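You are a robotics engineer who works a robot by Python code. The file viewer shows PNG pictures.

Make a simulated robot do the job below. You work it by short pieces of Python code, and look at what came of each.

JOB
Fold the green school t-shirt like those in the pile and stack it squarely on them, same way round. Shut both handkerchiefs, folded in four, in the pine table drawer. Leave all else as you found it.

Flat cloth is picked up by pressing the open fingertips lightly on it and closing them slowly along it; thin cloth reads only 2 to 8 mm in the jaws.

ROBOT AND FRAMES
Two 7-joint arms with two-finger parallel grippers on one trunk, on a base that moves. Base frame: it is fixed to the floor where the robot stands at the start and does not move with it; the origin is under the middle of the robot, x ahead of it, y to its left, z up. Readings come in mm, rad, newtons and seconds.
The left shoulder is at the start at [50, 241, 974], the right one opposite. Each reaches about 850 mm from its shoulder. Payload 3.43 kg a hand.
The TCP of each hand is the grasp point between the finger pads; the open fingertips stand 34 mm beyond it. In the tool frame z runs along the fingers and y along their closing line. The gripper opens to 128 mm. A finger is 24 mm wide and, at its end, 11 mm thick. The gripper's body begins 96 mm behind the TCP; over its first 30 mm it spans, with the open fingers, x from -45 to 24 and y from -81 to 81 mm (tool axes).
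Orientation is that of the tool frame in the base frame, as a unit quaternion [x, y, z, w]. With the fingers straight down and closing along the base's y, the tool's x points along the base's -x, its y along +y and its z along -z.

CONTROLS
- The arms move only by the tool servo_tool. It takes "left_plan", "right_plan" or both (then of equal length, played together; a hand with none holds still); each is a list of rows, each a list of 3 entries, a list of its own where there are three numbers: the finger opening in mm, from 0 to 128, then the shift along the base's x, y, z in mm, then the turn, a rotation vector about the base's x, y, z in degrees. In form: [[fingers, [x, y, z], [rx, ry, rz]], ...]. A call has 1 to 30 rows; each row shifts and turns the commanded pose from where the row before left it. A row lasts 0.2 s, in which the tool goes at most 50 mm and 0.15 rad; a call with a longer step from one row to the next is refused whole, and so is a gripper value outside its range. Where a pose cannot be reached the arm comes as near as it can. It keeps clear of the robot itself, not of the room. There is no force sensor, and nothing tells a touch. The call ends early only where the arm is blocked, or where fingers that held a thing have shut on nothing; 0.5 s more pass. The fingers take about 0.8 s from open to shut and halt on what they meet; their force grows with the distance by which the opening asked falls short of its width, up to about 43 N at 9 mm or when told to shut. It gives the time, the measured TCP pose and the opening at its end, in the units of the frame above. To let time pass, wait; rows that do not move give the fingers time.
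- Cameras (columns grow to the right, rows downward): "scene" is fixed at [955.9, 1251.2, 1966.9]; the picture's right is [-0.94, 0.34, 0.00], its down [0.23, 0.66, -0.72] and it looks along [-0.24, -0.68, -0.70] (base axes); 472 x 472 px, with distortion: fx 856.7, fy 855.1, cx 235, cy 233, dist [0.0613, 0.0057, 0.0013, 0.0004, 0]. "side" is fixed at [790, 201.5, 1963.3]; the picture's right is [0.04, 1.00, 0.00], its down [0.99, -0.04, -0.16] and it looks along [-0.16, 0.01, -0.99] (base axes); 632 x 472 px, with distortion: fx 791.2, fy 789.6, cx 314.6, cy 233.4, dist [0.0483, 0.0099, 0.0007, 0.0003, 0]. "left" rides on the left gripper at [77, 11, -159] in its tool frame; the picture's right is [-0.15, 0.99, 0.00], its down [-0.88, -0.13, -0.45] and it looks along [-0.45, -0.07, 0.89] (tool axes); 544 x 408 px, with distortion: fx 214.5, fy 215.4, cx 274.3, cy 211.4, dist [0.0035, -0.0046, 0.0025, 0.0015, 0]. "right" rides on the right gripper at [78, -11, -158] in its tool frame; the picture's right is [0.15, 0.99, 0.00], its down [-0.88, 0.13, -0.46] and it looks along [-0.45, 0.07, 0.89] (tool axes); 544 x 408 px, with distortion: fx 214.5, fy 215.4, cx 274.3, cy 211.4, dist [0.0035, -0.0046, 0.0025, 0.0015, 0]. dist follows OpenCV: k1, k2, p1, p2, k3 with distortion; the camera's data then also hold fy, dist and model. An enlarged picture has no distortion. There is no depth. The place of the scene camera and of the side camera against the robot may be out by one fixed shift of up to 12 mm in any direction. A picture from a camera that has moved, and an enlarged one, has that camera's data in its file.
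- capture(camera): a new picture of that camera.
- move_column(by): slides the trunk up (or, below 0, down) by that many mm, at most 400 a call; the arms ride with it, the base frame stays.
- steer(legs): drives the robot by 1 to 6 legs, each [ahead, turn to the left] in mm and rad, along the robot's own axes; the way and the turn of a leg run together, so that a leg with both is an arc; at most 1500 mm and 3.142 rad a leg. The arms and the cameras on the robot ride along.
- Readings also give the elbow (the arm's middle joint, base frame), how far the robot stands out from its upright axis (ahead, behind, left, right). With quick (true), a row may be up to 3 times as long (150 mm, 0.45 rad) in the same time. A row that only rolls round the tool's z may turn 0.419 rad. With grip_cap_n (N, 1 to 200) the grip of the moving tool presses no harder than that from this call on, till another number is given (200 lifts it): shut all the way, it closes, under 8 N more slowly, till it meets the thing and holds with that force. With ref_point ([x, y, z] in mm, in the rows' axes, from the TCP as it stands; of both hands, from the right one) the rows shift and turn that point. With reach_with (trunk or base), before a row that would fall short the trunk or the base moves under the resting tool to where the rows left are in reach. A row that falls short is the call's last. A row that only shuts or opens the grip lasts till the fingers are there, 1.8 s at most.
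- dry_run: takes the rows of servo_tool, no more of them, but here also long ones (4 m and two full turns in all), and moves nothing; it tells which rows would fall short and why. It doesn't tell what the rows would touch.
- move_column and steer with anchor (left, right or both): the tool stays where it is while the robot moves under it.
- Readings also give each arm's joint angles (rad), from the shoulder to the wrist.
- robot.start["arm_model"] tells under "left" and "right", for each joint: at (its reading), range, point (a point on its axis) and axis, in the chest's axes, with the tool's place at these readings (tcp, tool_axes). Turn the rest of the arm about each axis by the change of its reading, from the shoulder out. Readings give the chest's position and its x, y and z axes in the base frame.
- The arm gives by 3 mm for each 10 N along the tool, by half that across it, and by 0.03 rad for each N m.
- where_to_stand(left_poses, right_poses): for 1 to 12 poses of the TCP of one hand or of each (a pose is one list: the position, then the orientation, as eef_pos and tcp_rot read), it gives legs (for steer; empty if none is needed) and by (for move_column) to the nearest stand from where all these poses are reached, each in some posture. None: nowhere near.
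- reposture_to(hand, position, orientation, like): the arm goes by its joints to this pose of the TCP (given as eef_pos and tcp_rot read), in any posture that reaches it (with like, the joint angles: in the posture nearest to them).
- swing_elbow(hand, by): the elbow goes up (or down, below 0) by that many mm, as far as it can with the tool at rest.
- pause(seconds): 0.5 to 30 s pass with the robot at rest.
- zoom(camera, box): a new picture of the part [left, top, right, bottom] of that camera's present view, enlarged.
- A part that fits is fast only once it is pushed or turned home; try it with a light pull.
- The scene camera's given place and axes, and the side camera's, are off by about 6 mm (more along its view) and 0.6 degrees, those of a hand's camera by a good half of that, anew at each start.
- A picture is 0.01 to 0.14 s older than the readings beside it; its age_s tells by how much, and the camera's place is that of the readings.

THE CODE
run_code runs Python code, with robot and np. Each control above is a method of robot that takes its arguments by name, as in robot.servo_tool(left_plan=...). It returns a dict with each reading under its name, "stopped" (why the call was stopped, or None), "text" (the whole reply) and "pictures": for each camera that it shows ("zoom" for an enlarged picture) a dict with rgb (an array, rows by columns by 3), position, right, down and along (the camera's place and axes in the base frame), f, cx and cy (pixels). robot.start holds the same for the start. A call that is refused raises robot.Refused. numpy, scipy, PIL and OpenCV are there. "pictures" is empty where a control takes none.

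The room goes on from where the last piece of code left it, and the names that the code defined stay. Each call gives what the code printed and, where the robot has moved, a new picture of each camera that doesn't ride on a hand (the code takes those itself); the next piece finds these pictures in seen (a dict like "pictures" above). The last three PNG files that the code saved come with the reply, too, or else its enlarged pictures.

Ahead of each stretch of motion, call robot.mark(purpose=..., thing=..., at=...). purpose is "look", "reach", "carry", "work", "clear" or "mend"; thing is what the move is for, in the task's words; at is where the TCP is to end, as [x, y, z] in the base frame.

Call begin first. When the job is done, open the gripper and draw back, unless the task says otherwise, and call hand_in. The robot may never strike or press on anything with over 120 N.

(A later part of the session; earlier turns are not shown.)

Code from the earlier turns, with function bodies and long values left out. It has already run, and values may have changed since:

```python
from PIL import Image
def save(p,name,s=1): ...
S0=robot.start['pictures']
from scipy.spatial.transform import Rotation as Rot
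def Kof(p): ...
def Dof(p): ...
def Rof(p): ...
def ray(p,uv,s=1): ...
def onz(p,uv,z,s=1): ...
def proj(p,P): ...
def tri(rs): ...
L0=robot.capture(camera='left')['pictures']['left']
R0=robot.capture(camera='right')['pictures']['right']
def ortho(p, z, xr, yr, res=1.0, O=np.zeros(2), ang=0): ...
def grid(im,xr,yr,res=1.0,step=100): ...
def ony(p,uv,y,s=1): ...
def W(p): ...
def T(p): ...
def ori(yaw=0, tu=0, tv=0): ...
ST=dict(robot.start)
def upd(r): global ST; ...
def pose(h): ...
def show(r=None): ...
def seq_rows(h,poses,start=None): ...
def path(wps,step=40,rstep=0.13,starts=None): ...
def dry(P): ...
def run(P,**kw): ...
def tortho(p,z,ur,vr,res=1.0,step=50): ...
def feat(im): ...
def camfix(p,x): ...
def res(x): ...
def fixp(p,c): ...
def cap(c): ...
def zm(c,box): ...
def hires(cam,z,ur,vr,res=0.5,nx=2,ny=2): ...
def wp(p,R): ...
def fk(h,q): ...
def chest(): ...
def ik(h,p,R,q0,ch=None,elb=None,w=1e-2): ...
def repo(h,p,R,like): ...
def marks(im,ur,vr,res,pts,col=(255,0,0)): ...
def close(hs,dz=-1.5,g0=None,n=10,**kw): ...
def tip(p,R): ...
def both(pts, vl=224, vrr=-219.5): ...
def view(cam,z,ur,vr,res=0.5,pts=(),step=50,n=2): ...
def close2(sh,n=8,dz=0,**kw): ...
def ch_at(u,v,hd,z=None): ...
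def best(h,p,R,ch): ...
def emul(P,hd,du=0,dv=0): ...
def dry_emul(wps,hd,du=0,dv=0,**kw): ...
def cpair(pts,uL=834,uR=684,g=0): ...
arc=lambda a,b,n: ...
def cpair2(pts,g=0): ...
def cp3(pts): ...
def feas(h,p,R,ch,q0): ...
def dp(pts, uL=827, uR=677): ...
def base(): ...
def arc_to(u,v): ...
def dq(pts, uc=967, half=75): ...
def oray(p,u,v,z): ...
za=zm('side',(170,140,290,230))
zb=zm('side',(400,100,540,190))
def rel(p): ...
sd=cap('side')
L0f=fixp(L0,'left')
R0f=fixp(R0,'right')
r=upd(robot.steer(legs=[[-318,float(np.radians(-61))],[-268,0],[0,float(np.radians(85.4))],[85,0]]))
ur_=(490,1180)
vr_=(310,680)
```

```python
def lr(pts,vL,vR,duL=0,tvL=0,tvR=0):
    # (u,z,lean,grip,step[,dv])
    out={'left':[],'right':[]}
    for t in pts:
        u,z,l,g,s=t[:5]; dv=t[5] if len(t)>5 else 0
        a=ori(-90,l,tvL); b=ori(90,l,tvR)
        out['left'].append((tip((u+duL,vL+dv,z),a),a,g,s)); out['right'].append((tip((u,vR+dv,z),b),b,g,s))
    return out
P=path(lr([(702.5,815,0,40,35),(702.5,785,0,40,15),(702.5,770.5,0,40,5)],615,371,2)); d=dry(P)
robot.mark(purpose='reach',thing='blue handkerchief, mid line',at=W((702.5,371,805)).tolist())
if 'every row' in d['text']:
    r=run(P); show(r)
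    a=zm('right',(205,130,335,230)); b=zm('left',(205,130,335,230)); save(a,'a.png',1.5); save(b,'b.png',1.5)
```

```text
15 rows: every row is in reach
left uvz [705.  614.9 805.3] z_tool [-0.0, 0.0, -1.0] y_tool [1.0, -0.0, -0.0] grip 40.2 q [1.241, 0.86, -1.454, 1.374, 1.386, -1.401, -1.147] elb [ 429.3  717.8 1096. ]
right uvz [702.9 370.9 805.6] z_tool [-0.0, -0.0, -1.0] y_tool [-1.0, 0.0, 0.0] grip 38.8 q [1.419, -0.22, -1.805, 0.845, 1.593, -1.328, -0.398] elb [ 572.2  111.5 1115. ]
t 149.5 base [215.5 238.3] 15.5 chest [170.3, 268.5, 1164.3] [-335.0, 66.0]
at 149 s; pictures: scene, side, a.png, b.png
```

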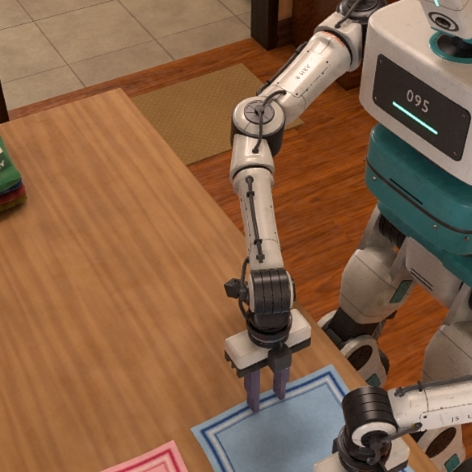

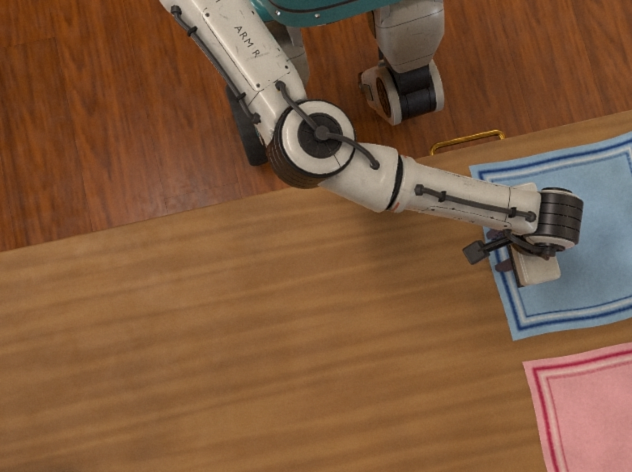

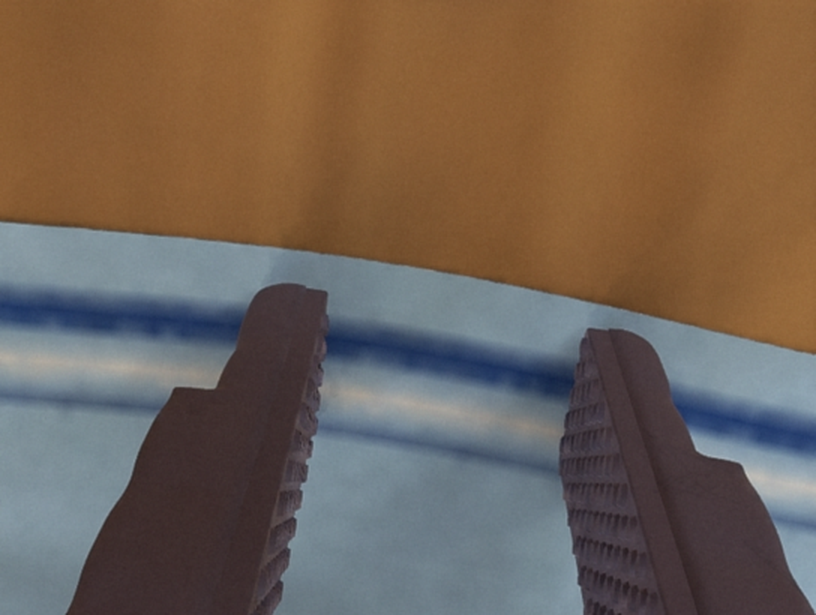

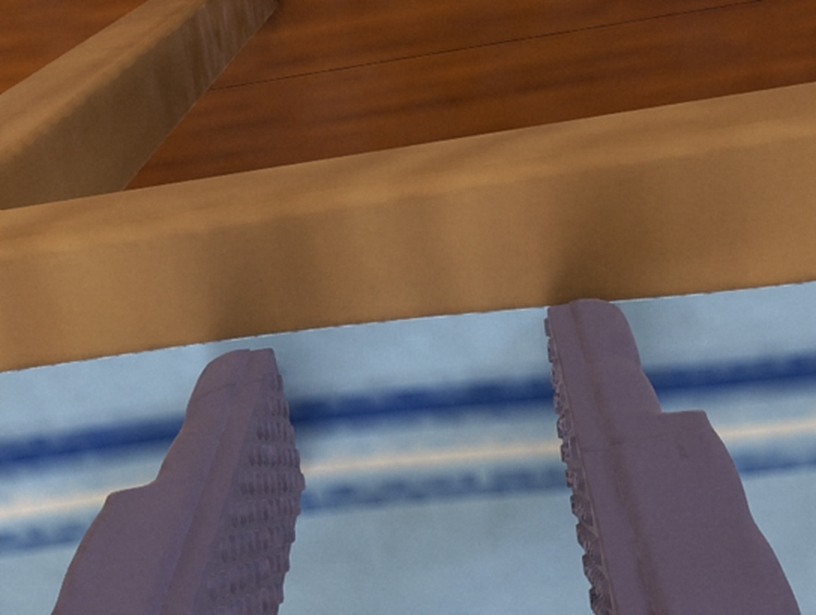

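```python
robot.mark(purpose='work',thing='blue handkerchief, first fold',at=W((583,278,812)).tolist())
r=close2({'left':(0,0,0),'right':(0,0,0)},n=10,dz=-1); show(r)
if min(ST['left_grip_width'],ST['right_grip_width'])>0.3:
    P=path(lr([(702.5,790,0,0,10),(704,850,0,0,20,-5),(712,895,0,0,20,-30),(728,910,0,0,22,-93)],615,371,1)); d=dry(P)
    if 'every row' in d['text']: r=run(P); show(r)
save(zm('scene',(130,270,400,472)),'c.png',2)
a=zm('right',(175,100,365,240)); b=zm('left',(175,100,365,240)); save(a,'a.png',1.5); save(b,'b.png',1.5)
```

```text
left uvz [704.1 615.  805.1] z_tool [0.0, 0.0, -1.0] y_tool [1.0, -0.0, 0.0] grip 1.8 q [1.239, 0.867, -1.454, 1.386, 1.379, -1.396, -1.14] elb [ 427.5  719.2 1096. ]
right uvz [702.5 371.4 805.3] z_tool [0.0, -0.0, -1.0] y_tool [-1.0, 0.0, -0.0] grip 1.8 q [1.419, -0.218, -1.806, 0.855, 1.587, -1.323, -0.389] elb [ 573.   110.3 1115. ]
t 163.8 base [215.5 238.3] 15.5 chest [170.1, 268.4, 1164.2] [-335.0, 66.0]
13 rows: every row is in reach
left uvz [730.1 521.7 943.1] z_tool [-0.01, 0.0, -1.0] y_tool [1.0, -0.0, -0.01] grip 1.8 q [1.475, 0.681, -1.374, 1.414, 1.478, -1.7, -0.942] elb [ 478.4  680.4 1144. ]
right uvz [728.5 278.  943. ] z_tool [-0.01, -0.0, -1.0] y_tool [-1.0, -0.0, 0.01] grip 1.8 q [1.674, 0.119, -1.686, 1.213, 1.709, -1.517, -0.396] elb [ 596.3    9.5 1194. ]
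t 166.9 base [215.5 238.3] 15.5 chest [170.4, 268.7, 1164.2] [-335.0, 66.0]
at 167 s; pictures: scene, side, c.png, a.png, b.png
```

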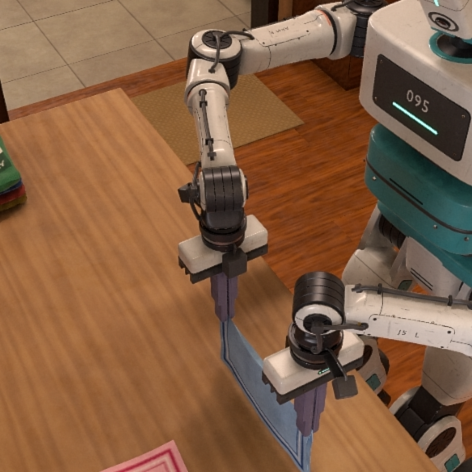

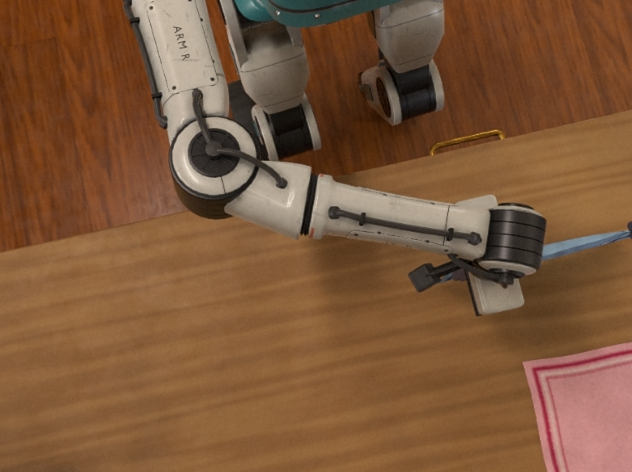

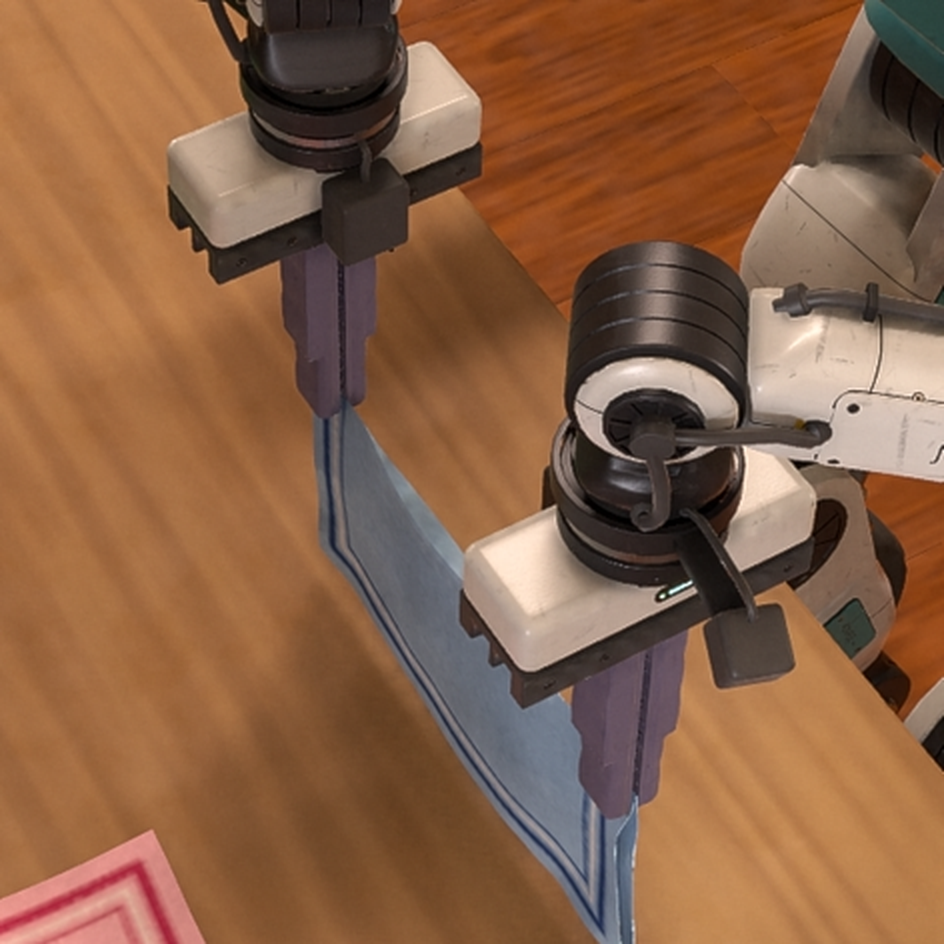

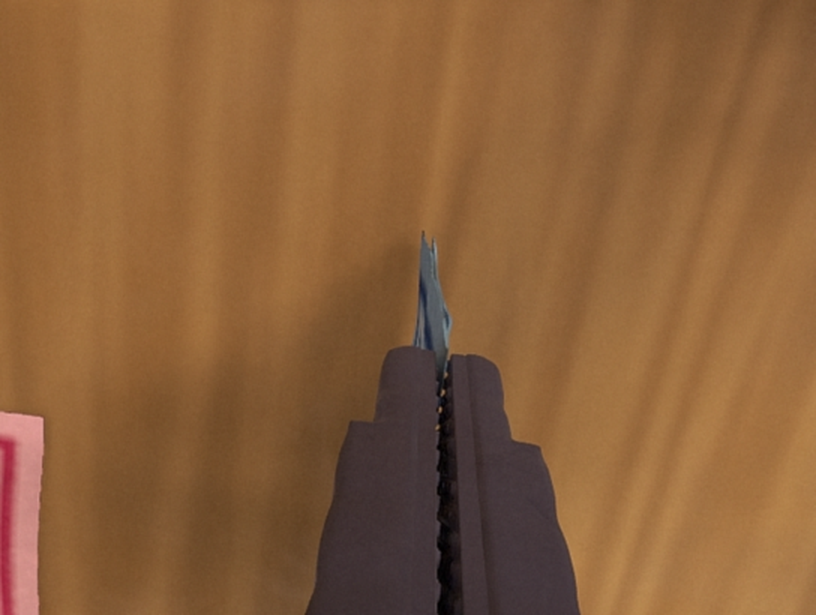

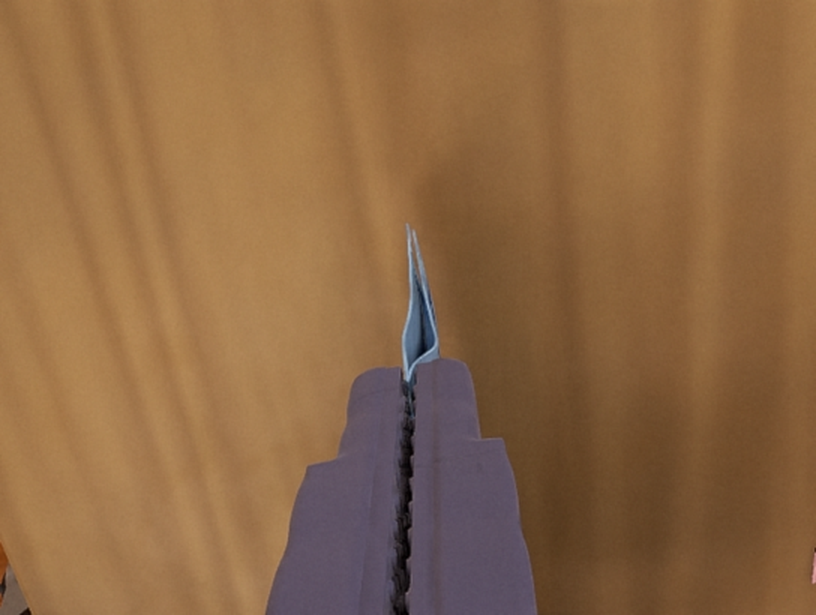

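```python
dv=-93
P=path(lr([(716,884,2,0,14,dv),(690,869,6,0,14,dv),(640,829,16,0,18,dv),(602,796,25,0,16,dv),(582,780,28,0,9,dv)],615,371,1)); d=dry(P)
P2=path(lr([(716,884,2,0,14,dv),(582,780,28,0,40,dv),(574,782,24,14,4,dv),(563,781,14,24,5,dv),(548,780,8,24,8,dv),(570,850,5,40,30,dv)],615,371,1)); d2=dry(P2)
if 'every row' in d['text'] and 'every row' in d2['text']:
    r=run(P); show(r)
    save(zm('scene',(170,270,400,472)),'a.png',2)
    robot.mark(purpose='clear',thing='blue handkerchief',at=W((570,278,884)).tolist())
    r=run(path(lr([(574,782,24,14,4,dv),(563,781,14,24,5,dv),(548,780,8,24,8,dv),(570,850,5,40,30,dv)],615,371,1))); show(r)
    save(zm('scene',(170,270,400,472)),'b.png',2)
    Image.fromarray(np.vstack([view('side',774,(520,740),(220,580),0.4),view('scene',774,(520,740),(220,580),0.4)])).save('c.png')
```

```text
18 rows: every row is in reach
17 rows: every row is in reach
left uvz [566.9 521.8 809.7] z_tool [0.47, -0.0, -0.88] y_tool [0.88, -0.0, 0.47] grip 1.8 q [0.984, 1.251, -1.578, 2.389, 0.545, -1.147, -0.297] elb [ 313.5  774.4 1099. ]
right uvz [566.4 277.8 809.7] z_tool [0.47, 0.0, -0.88] y_tool [-0.88, -0.0, -0.47] grip 1.8 q [1.543, 0.002, -2.061, 2.026, 0.913, -1.45, 0.716] elb [ 594.3   43.4 1146. ]
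t 171.7 base [215.5 238.3] 15.5 chest [170.5, 268.6, 1163.8] [-335.0, 66.0]
left uvz [567.3 522.2 884.1] z_tool [0.09, -0.0, -1.0] y_tool [1.0, 0.0, 0.09] grip 39.8 q [1.293, 1.129, -1.424, 2.215, 1.339, -1.504, -0.578] elb [ 364.1  762.2 1126. ]
right uvz [566.6 277.2 883.9] z_tool [0.09, 0.01, -1.0] y_tool [-1.0, -0.0, -0.09] grip 39.8 q [1.642, 0.192, -1.785, 1.923, 1.48, -1.375, 0.26] elb [ 597.3  -13.  1182. ]
t 174.0 base [215.5 238.3] 15.5 chest [170.5, 268.7, 1164.8] [-335.0, 66.0]
at 174 s; pictures: scene, side, a.png, b.png, c.png
```

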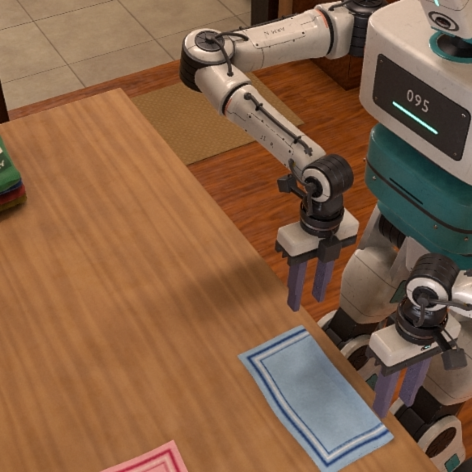

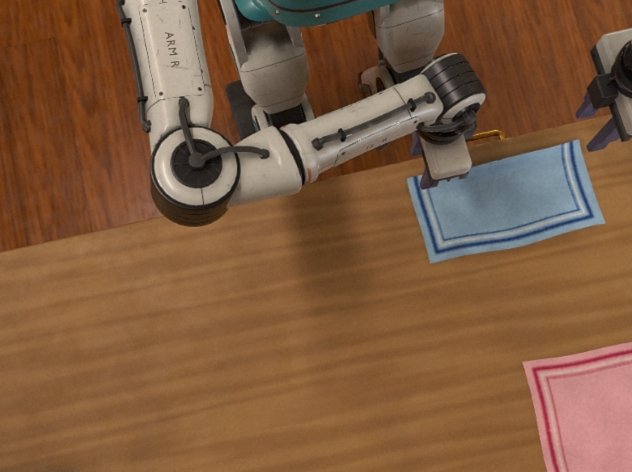

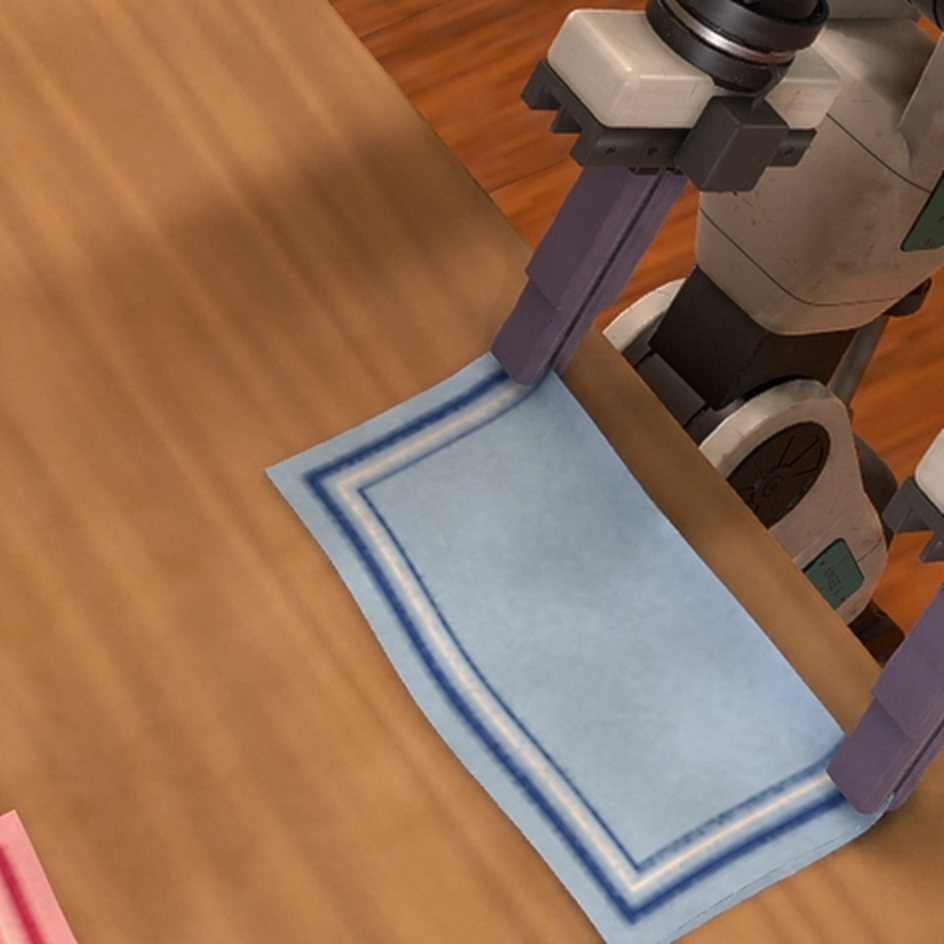

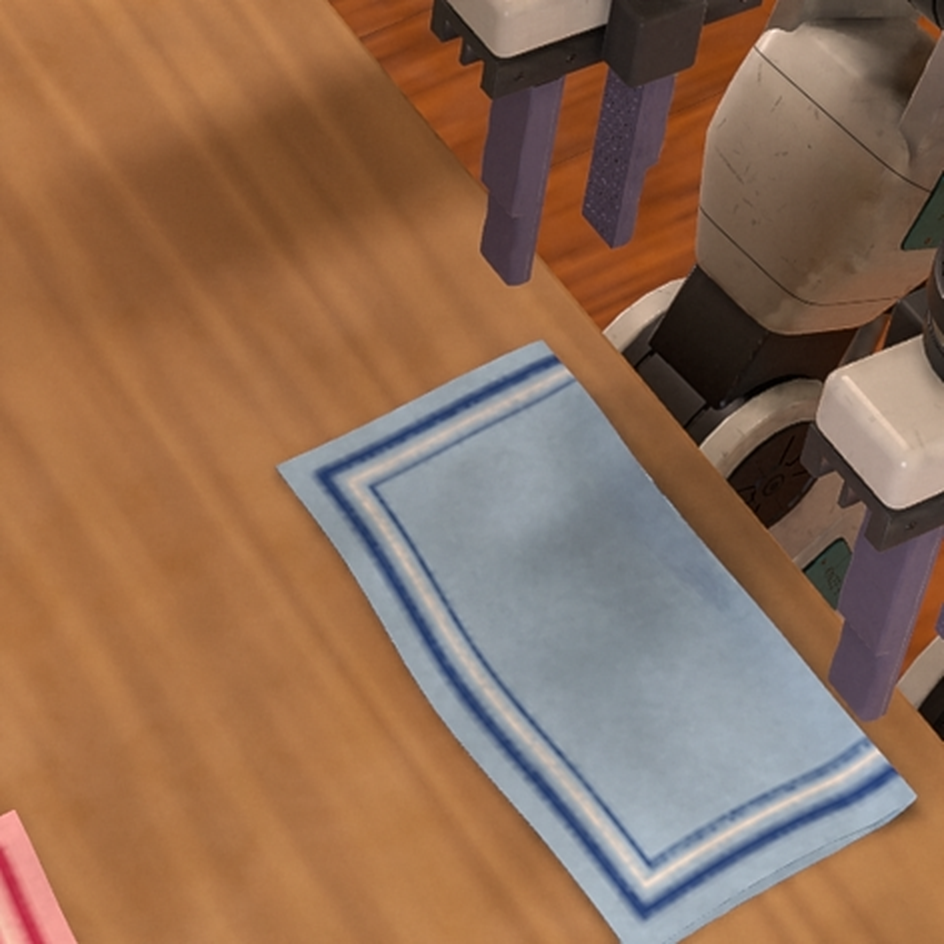

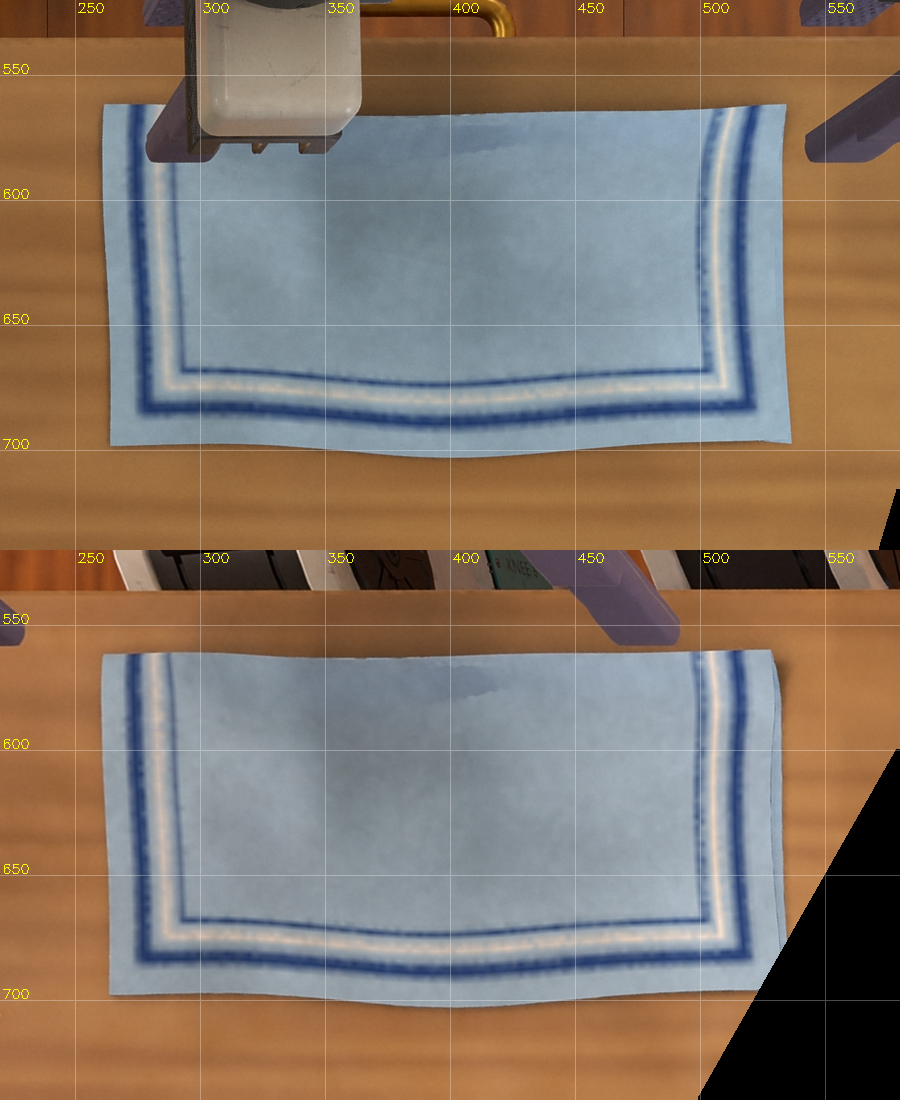

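```python
bu,bv,hd0=base(); print(bu,bv,hd0)
for (u,v,hd) in [(400,257,6),(415,260,6),(400,262,10),(415,265,10),(390,262,10)]:
    for z in (1164,1110):
        ch=ch_at(u,v,hd,z); s=''
        for tvR in (20,30,40):
            R_=ori(90,0,tvR); c,A=ch; wr=W(tip((1008,372,777),R_))-236*R_.apply([0,0,1]); sh=c+A@np.array([50,-241,0]); s+=f' R{tvR}:{np.linalg.norm(wr-sh):.0f}'
        for tvL in (0,10,20):
            R_=ori(-90,0,tvL); c,A=ch; wr=W(tip((1010,615,775),R_))-236*R_.apply([0,0,1]); sh=c+A@np.array([50,241,0]); s+=f' L{tvL}:{np.linalg.norm(wr-sh):.0f}'
        print((u,v,hd,z),s)
```

```text
215.4831301527054 238.31152011514723 5.169860468532228
(400, 257, 6, 1164)  R20:607 R30:595 R40:590 L0:608 L10:602 L20:601
(400, 257, 6, 1110)  R20:597 R30:583 R40:575 L0:600 L10:593 L20:591
(415, 260, 6, 1164)  R20:592 R30:580 R40:575 L0:593 L10:587 L20:587
(415, 260, 6, 1110)  R20:582 R30:568 R40:561 L0:585 L10:578 L20:577
(400, 262, 10, 1164)  R20:588 R30:576 R40:572 L0:623 L10:618 L20:618
(400, 262, 10, 1110)  R20:578 R30:564 R40:557 L0:615 L10:610 L20:608
(415, 265, 10, 1164)  R20:573 R30:562 R40:557 L0:608 L10:603 L20:603
(415, 265, 10, 1110)  R20:563 R30:550 R40:542 L0:600 L10:594 L20:593
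(390, 262, 10, 1164)  R20:597 R30:585 R40:581 L0:633 L10:628 L20:628
(390, 262, 10, 1110)  R20:587 R30:574 R40:566 L0:625 L10:619 L20:618
at 174 s; pictures: none, as the robot has not moved
```

```python
za=zm('scene',(325,215,425,355)); zb=zm('side',(220,10,330,130)); save(za,'a.png',2); save(zb,'b.png',2)
```

```text
at 174 s; pictures: a.png, b.png
```

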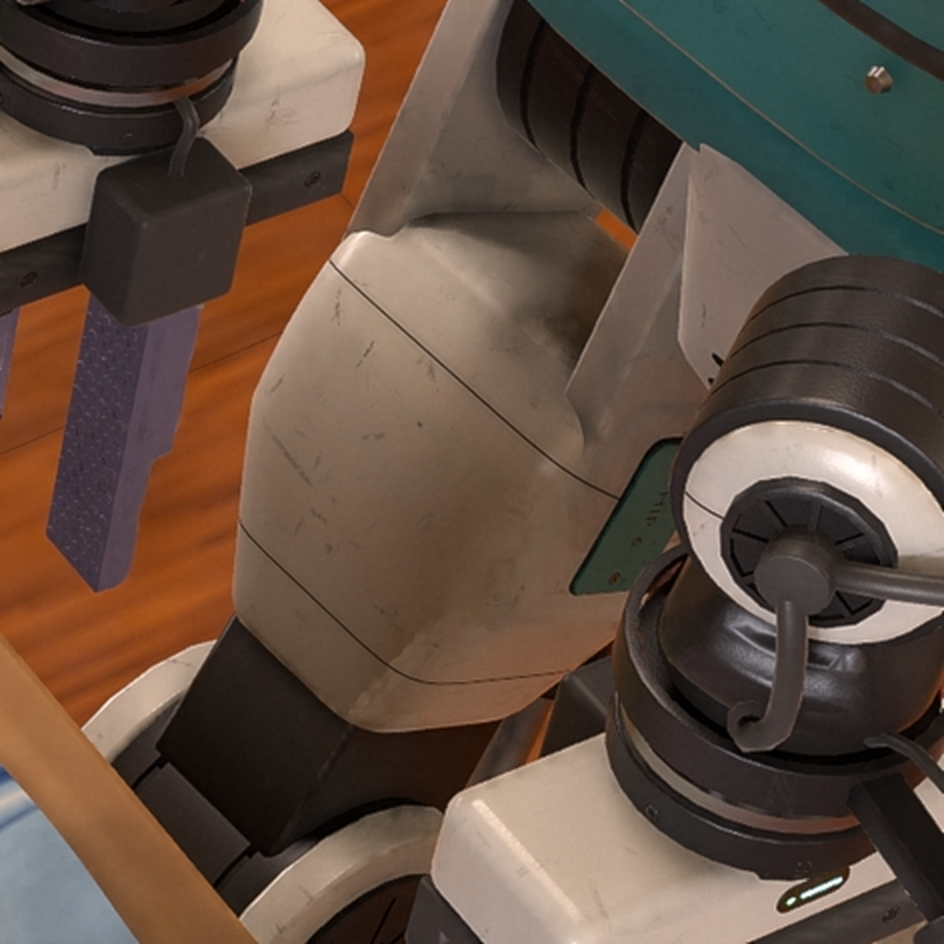

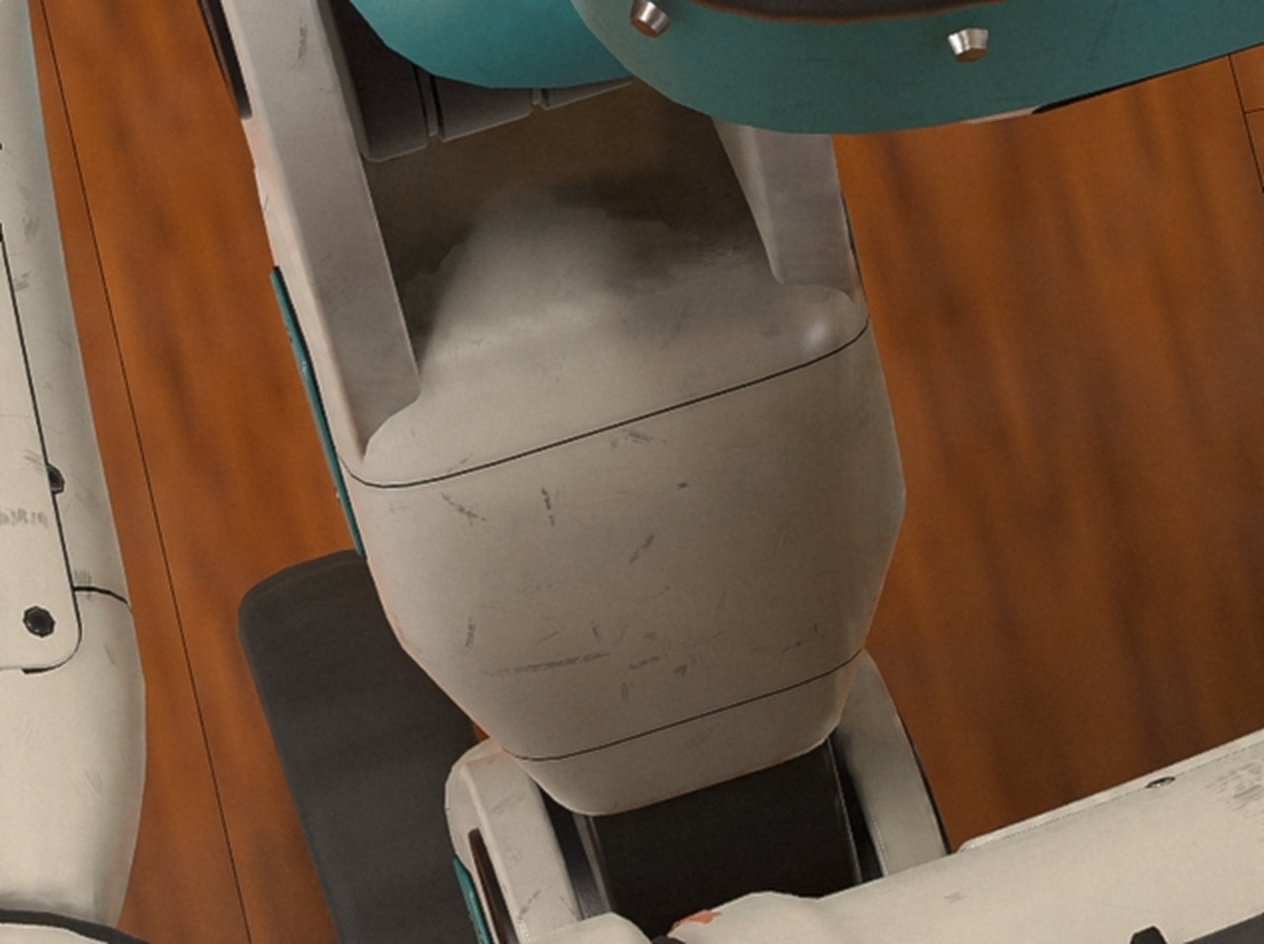

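```python
for nm,a,b in [('dot',(420,424),(682,485)),('scratch',(368,352),(546,503)),('smudge',(434,374),(632,437)),('scratch2',(360,428),(641,549)),('shell bottom',(350,722),(828,738))]:
    X,e=tri([ray(za,a,2),ray(zb,b,2)]); print(nm,rel(T(X)),np.array(e))
```

```text
dot [  65.8 -126.9  621.3] [0.4 0.4]
scratch [  61.9 -157.5  625.7] [0.2 0.2]
smudge [  54.9 -134.7  630.9] [0. 0.]
scratch2 [  76.4 -140.4  614.8] [1.9 1.9]
shell bottom [  99.3 -105.3  519. ] [1.1 1.1]
at 174 s; pictures: none, as the robot has not moved
```

```python
robot.mark(purpose='reach',thing='pink handkerchief, mid line',at=W((1008,358,806)).tolist())
r=upd(robot.steer(legs=[[205,0.012]])); show(r); print(base())
P=path(lr([(1000,835,0,40,35)],615,373,2,8,26)); d=dry(P)
d2=dry(path(lr([(1000,835,0,40,35),(1008,775,0,40,20)],615,373,2,8,26)))
if 'every row' in d['text'] and 'every row' in d2['text']:
    r=run(P); show(r)
    ur_=(840,1180);vr_=(310,680)
    Image.fromarray(np.hstack([view('right',772.5,ur_,vr_,0.5),view('left',772.5,ur_,vr_,0.5)])).save('a.png')
```

```text
STOPPED stopped in leg 1: the robot was blocked; the commanded pose is now the measured one
left uvz [725.5 541.5 884.2] z_tool [0.09, -0.0, -1.0] y_tool [1.0, 0.01, 0.09] grip 39.8 q [1.293, 1.127, -1.422, 2.21, 1.342, -1.506, -0.581] elb [ 519.6  778.6 1126. ]
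right uvz [727.  296.8 883.9] z_tool [0.09, 0.0, -1.0] y_tool [-1.0, -0.01, -0.09] grip 39.8 q [1.642, 0.188, -1.785, 1.92, 1.48, -1.375, 0.26] elb [ 760.5    7.1 1182. ]
t 181.1 base [378.8 248.5] 15.9 chest [326.0, 312.5, 1164.7] [-336.0, 65.0]
(np.float64(378.83150951290605), np.float64(248.46814162015406), np.float64(5.628226704636887))
9 rows: every row is in reach
13 rows: left hand would fall short: row 11, 12, 13 (row 11: the arm is stretched; short by 16.0 mm and 0.0 rad; no clear posture reaches the last pose from here; it does with the base 100.0 mm ahead and 0.0 to the left; it does with the tool turned by [0.436, -0.297, -0.052] rad about the base axes; with reach_with the robot looks for a place from which the rows are in reach)
right hand would fall short: row 11, 12, 13 (row 11: the arm is stretched; short by 5.0 mm and 0.0 rad; the last pose is in reach with the trunk moved by -100.0 mm; with reach_with the robot looks for a place from which the rows are in reach)
at 181 s; pictures: scene, side
```

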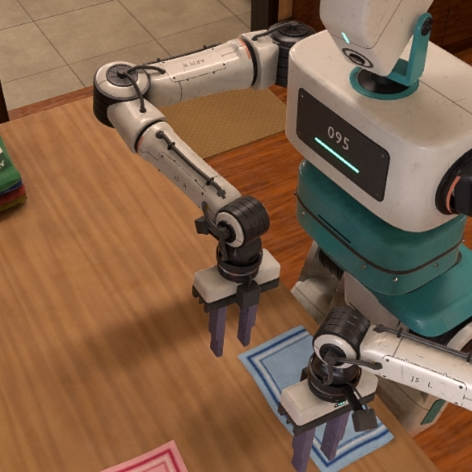

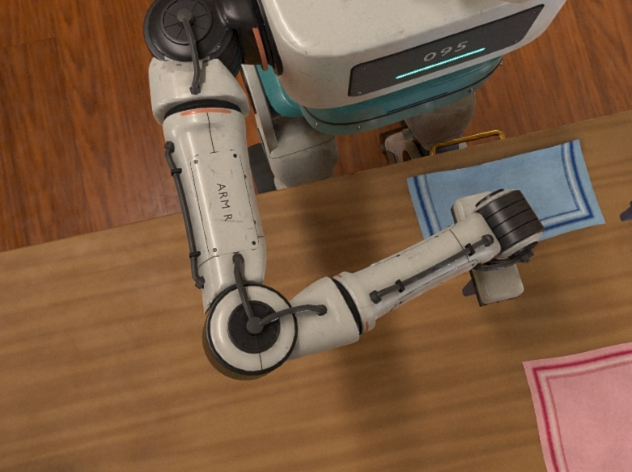

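```python
print(r['text'])
save(zm('side',(250,70,520,210)),'a.png',2); save(zm('scene',(270,240,472,472)),'b.png',2)
a=view('side',774,(500,740),(220,580),0.4); Image.fromarray(a).save('c.png')
```

```text
t: 181.1
left_eef_pos: [617.0, 662.5, 884.2]
left_tcp_rot: [0.635, 0.771, 0.033, 0.03]
left_grip_width: 39.8
left_joint angles: [1.293, 1.127, -1.422, 2.21, 1.342, -1.506, -0.581]
left_elbow: [372.0, 859.0, 1126.0]
right_eef_pos: [662.2, 422.0, 883.9]
right_tcp_rot: [0.771, -0.635, 0.027, -0.035]
right_grip_width: 39.8
right_joint angles: [1.642, 0.188, -1.785, 1.92, 1.48, -1.375, 0.26]
right_elbow: [747.0, 143.0, 1182.0]
trunk travel left (down, up): [-336.0, 65.0]
robot x, y, heading: [328.3, 312.2, 0.278]
stands out: [440.0, 280.0, 580.0, 340.0]
chest position: [326.0, 312.5, 1164.7]
chest axes: [[0.9607, 0.2775, 0.0], [-0.2775, 0.9607, 0.0], [0.0, 0.0, 1.0]]
stopped in leg 1: the robot was blocked; the commanded pose is now the measured one
at 181 s; pictures: a.png, b.png, c.png
```

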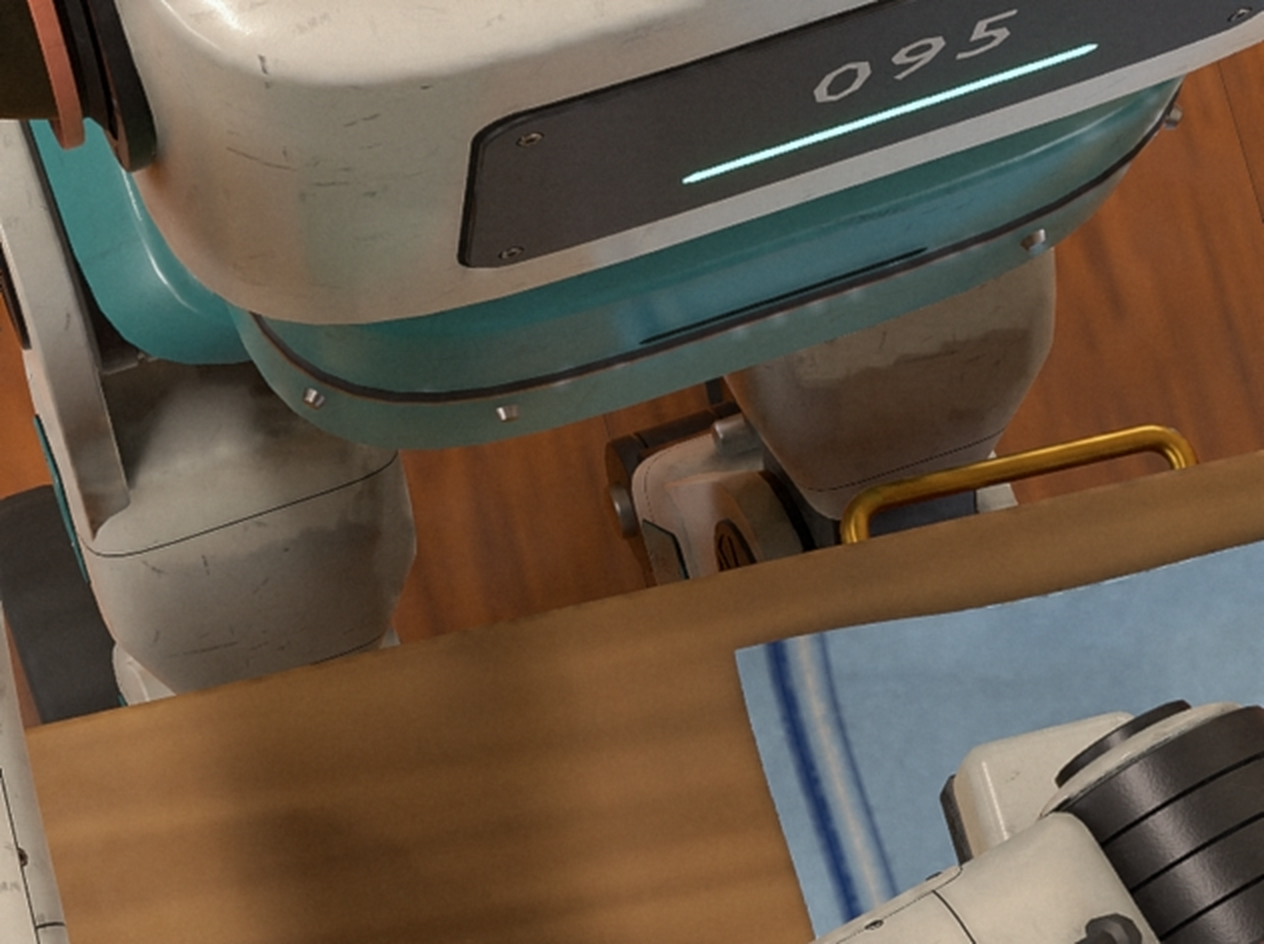

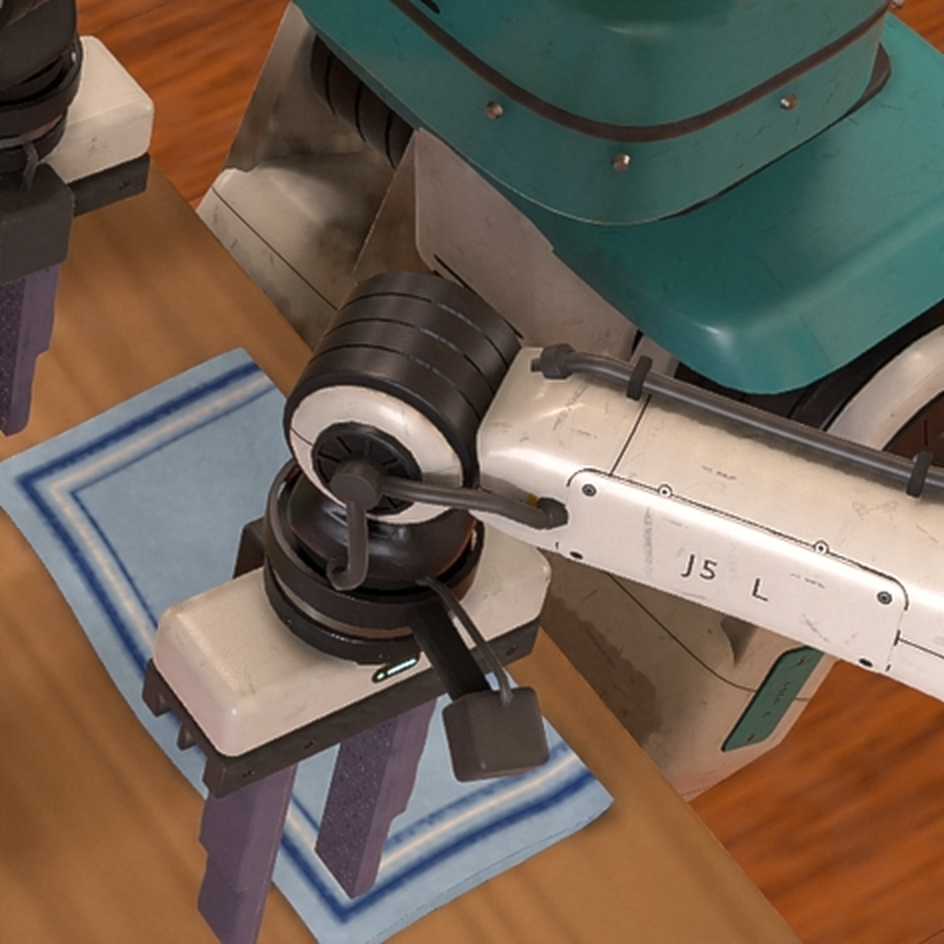

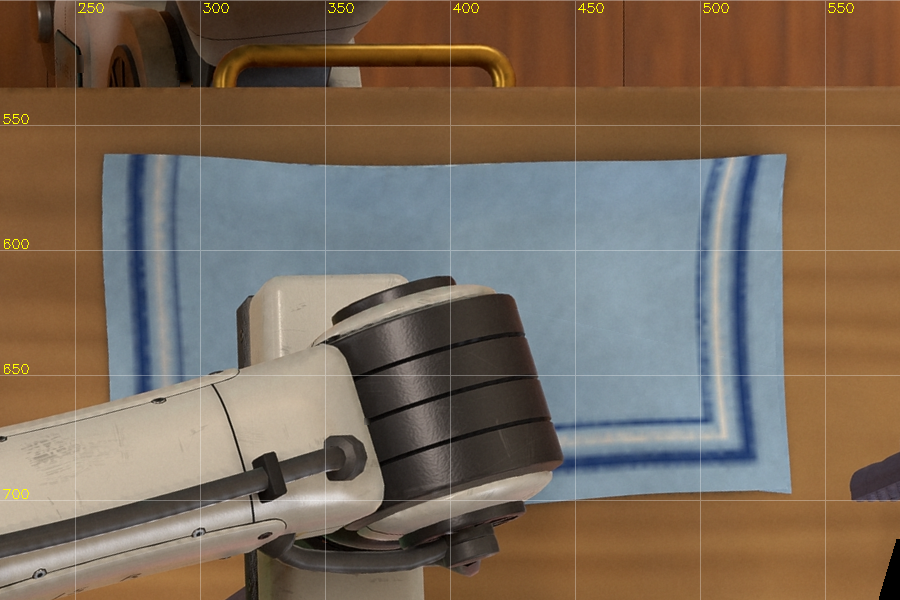

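```python
def lr2(pts,vL,vR,duL=0):
    # (u,z,lean,grip,step,tvL,tvR[,dv]); z is that of the fingertip's lowest edge
    out={'left':[],'right':[]}
    for t in pts:
        u,z,l,g,s,tvL,tvR=t[:7]; dv=t[7] if len(t)>7 else 0
        a=ori(-90,l,tvL); b=ori(90,l,tvR)
        out['left'].append((tip((u+duL,vL+dv,z+10*abs(np.sin(np.radians(tvL)))),a),a,g,s)); out['right'].append((tip((u,vR+dv,z+10*abs(np.sin(np.radians(tvR)))),b),b,g,s))
    return out
A=[(890,812,0,40,35,0,22),(904,785,0,40,15,0,24),(904,770.5,0,40,5,0,24)]
B=[(859,770.5,0,40,7,0,24),(862,790,0,40,10,0,24),(950,800,0,40,30,0,24),(963,785,0,40,15,0,24),(963,770.5,0,40,5,0,24)]
d0=dry(path(lr2(A+B,617,378,2))); P=path(lr2(A,617,378,2))
robot.mark(purpose='reach',thing='pink handkerchief, near corners',at=W((904,364,806)).tolist())
if 'every row' in d0['text']:
    r=run(P); show(r); print('cmd',P['left'][-1][0],P['right'][-1][0])
    a=zm('right',(185,110,355,240)); b=zm('left',(185,110,355,240)); save(a,'a.png',1.5); save(b,'b.png',1.5)
```

```text
29 rows: every row is in reach
left uvz [906.1 616.7 805.2] z_tool [-0.0, 0.0, -1.0] y_tool [1.0, 0.0, -0.0] grip 39.8 q [1.269, 0.693, -1.452, 1.147, 1.388, -1.41, -1.213] elb [ 623.2  699.9 1093. ]
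right uvz [904.6 364.4 807.3] z_tool [-0.0, 0.41, -0.91] y_tool [-1.0, 0.0, 0.0] grip 39.8 q [1.312, 0.148, -1.628, 1.105, 1.611, -1.011, -0.572] elb [ 750.3   18.1 1085. ]
t 183.8 base [378.8 248.5] 15.9 chest [325.7, 312.4, 1165.7] [-336.0, 65.0]
cmd [906.  617.  804.5] [904.  364.2 805.6]
at 184 s; pictures: scene, side, a.png, b.png
```

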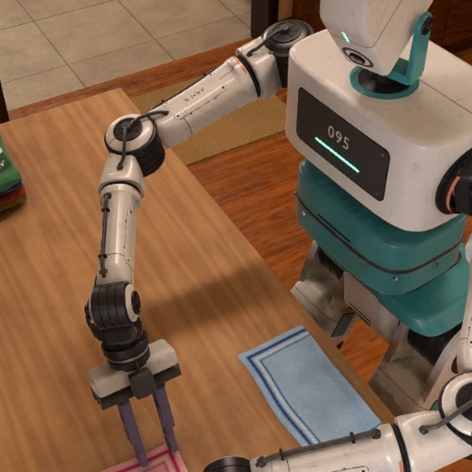

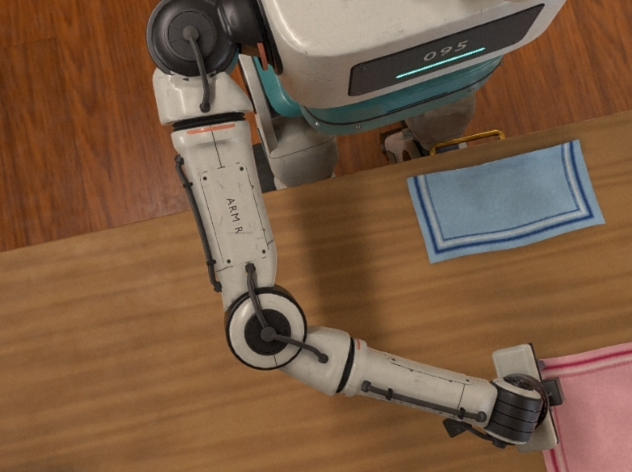

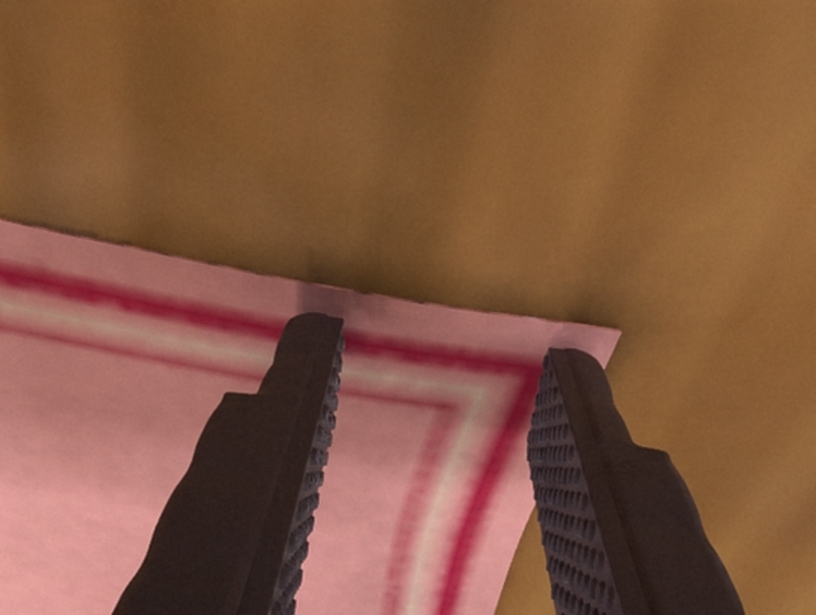

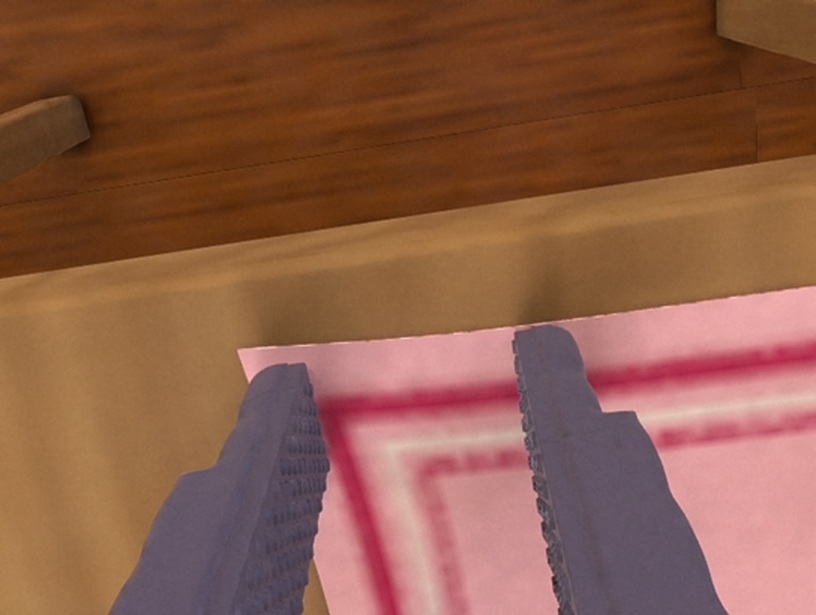

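```python
robot.mark(purpose='work',thing='pink handkerchief, draw it nearer',at=W((859,364,806)).tolist())
s=W((-7.5,0,0)).tolist()
r=upd(robot.servo_tool(left_plan=[[40,[s[0],s[1],-0.8 if k==0 else 0],[0,0,0]] for k in range(6)],right_plan=[[40,s,[0,0,0]] for k in range(6)]))
robot.mark(purpose='reach',thing='pink handkerchief, mid line',at=W((963,362,806)).tolist())
r=run(path(lr2([(861,790,0,40,10,0,24),(950,805,0,40,30,0,24),(962,797,0,40,15,0,24)],614,376,2))); show(r)
ur_=(800,1130);vr_=(310,680)
Image.fromarray(np.hstack([view('right',772.5,ur_,vr_,0.5),view('left',772.5,ur_,vr_,0.5)])).save('a.png')
```

```text
left uvz [964.  613.7 829.9] z_tool [-0.0, 0.0, -1.0] y_tool [1.0, -0.01, -0.0] grip 39.8 q [1.34, 0.463, -1.398, 0.735, 1.381, -1.466, -1.414] elb [ 667.5  642.  1102. ]
right uvz [960.5 361.7 830.7] z_tool [-0.0, 0.41, -0.91] y_tool [-1.0, 0.0, 0.0] grip 39.8 q [1.34, 0.028, -1.538, 0.766, 1.696, -1.119, -0.813] elb [ 750.1   55.8 1094. ]
t 187.3 base [378.8 248.5] 15.9 chest [325.8, 312.5, 1164.2] [-336.0, 65.0]
at 187 s; pictures: scene, side, a.png
```

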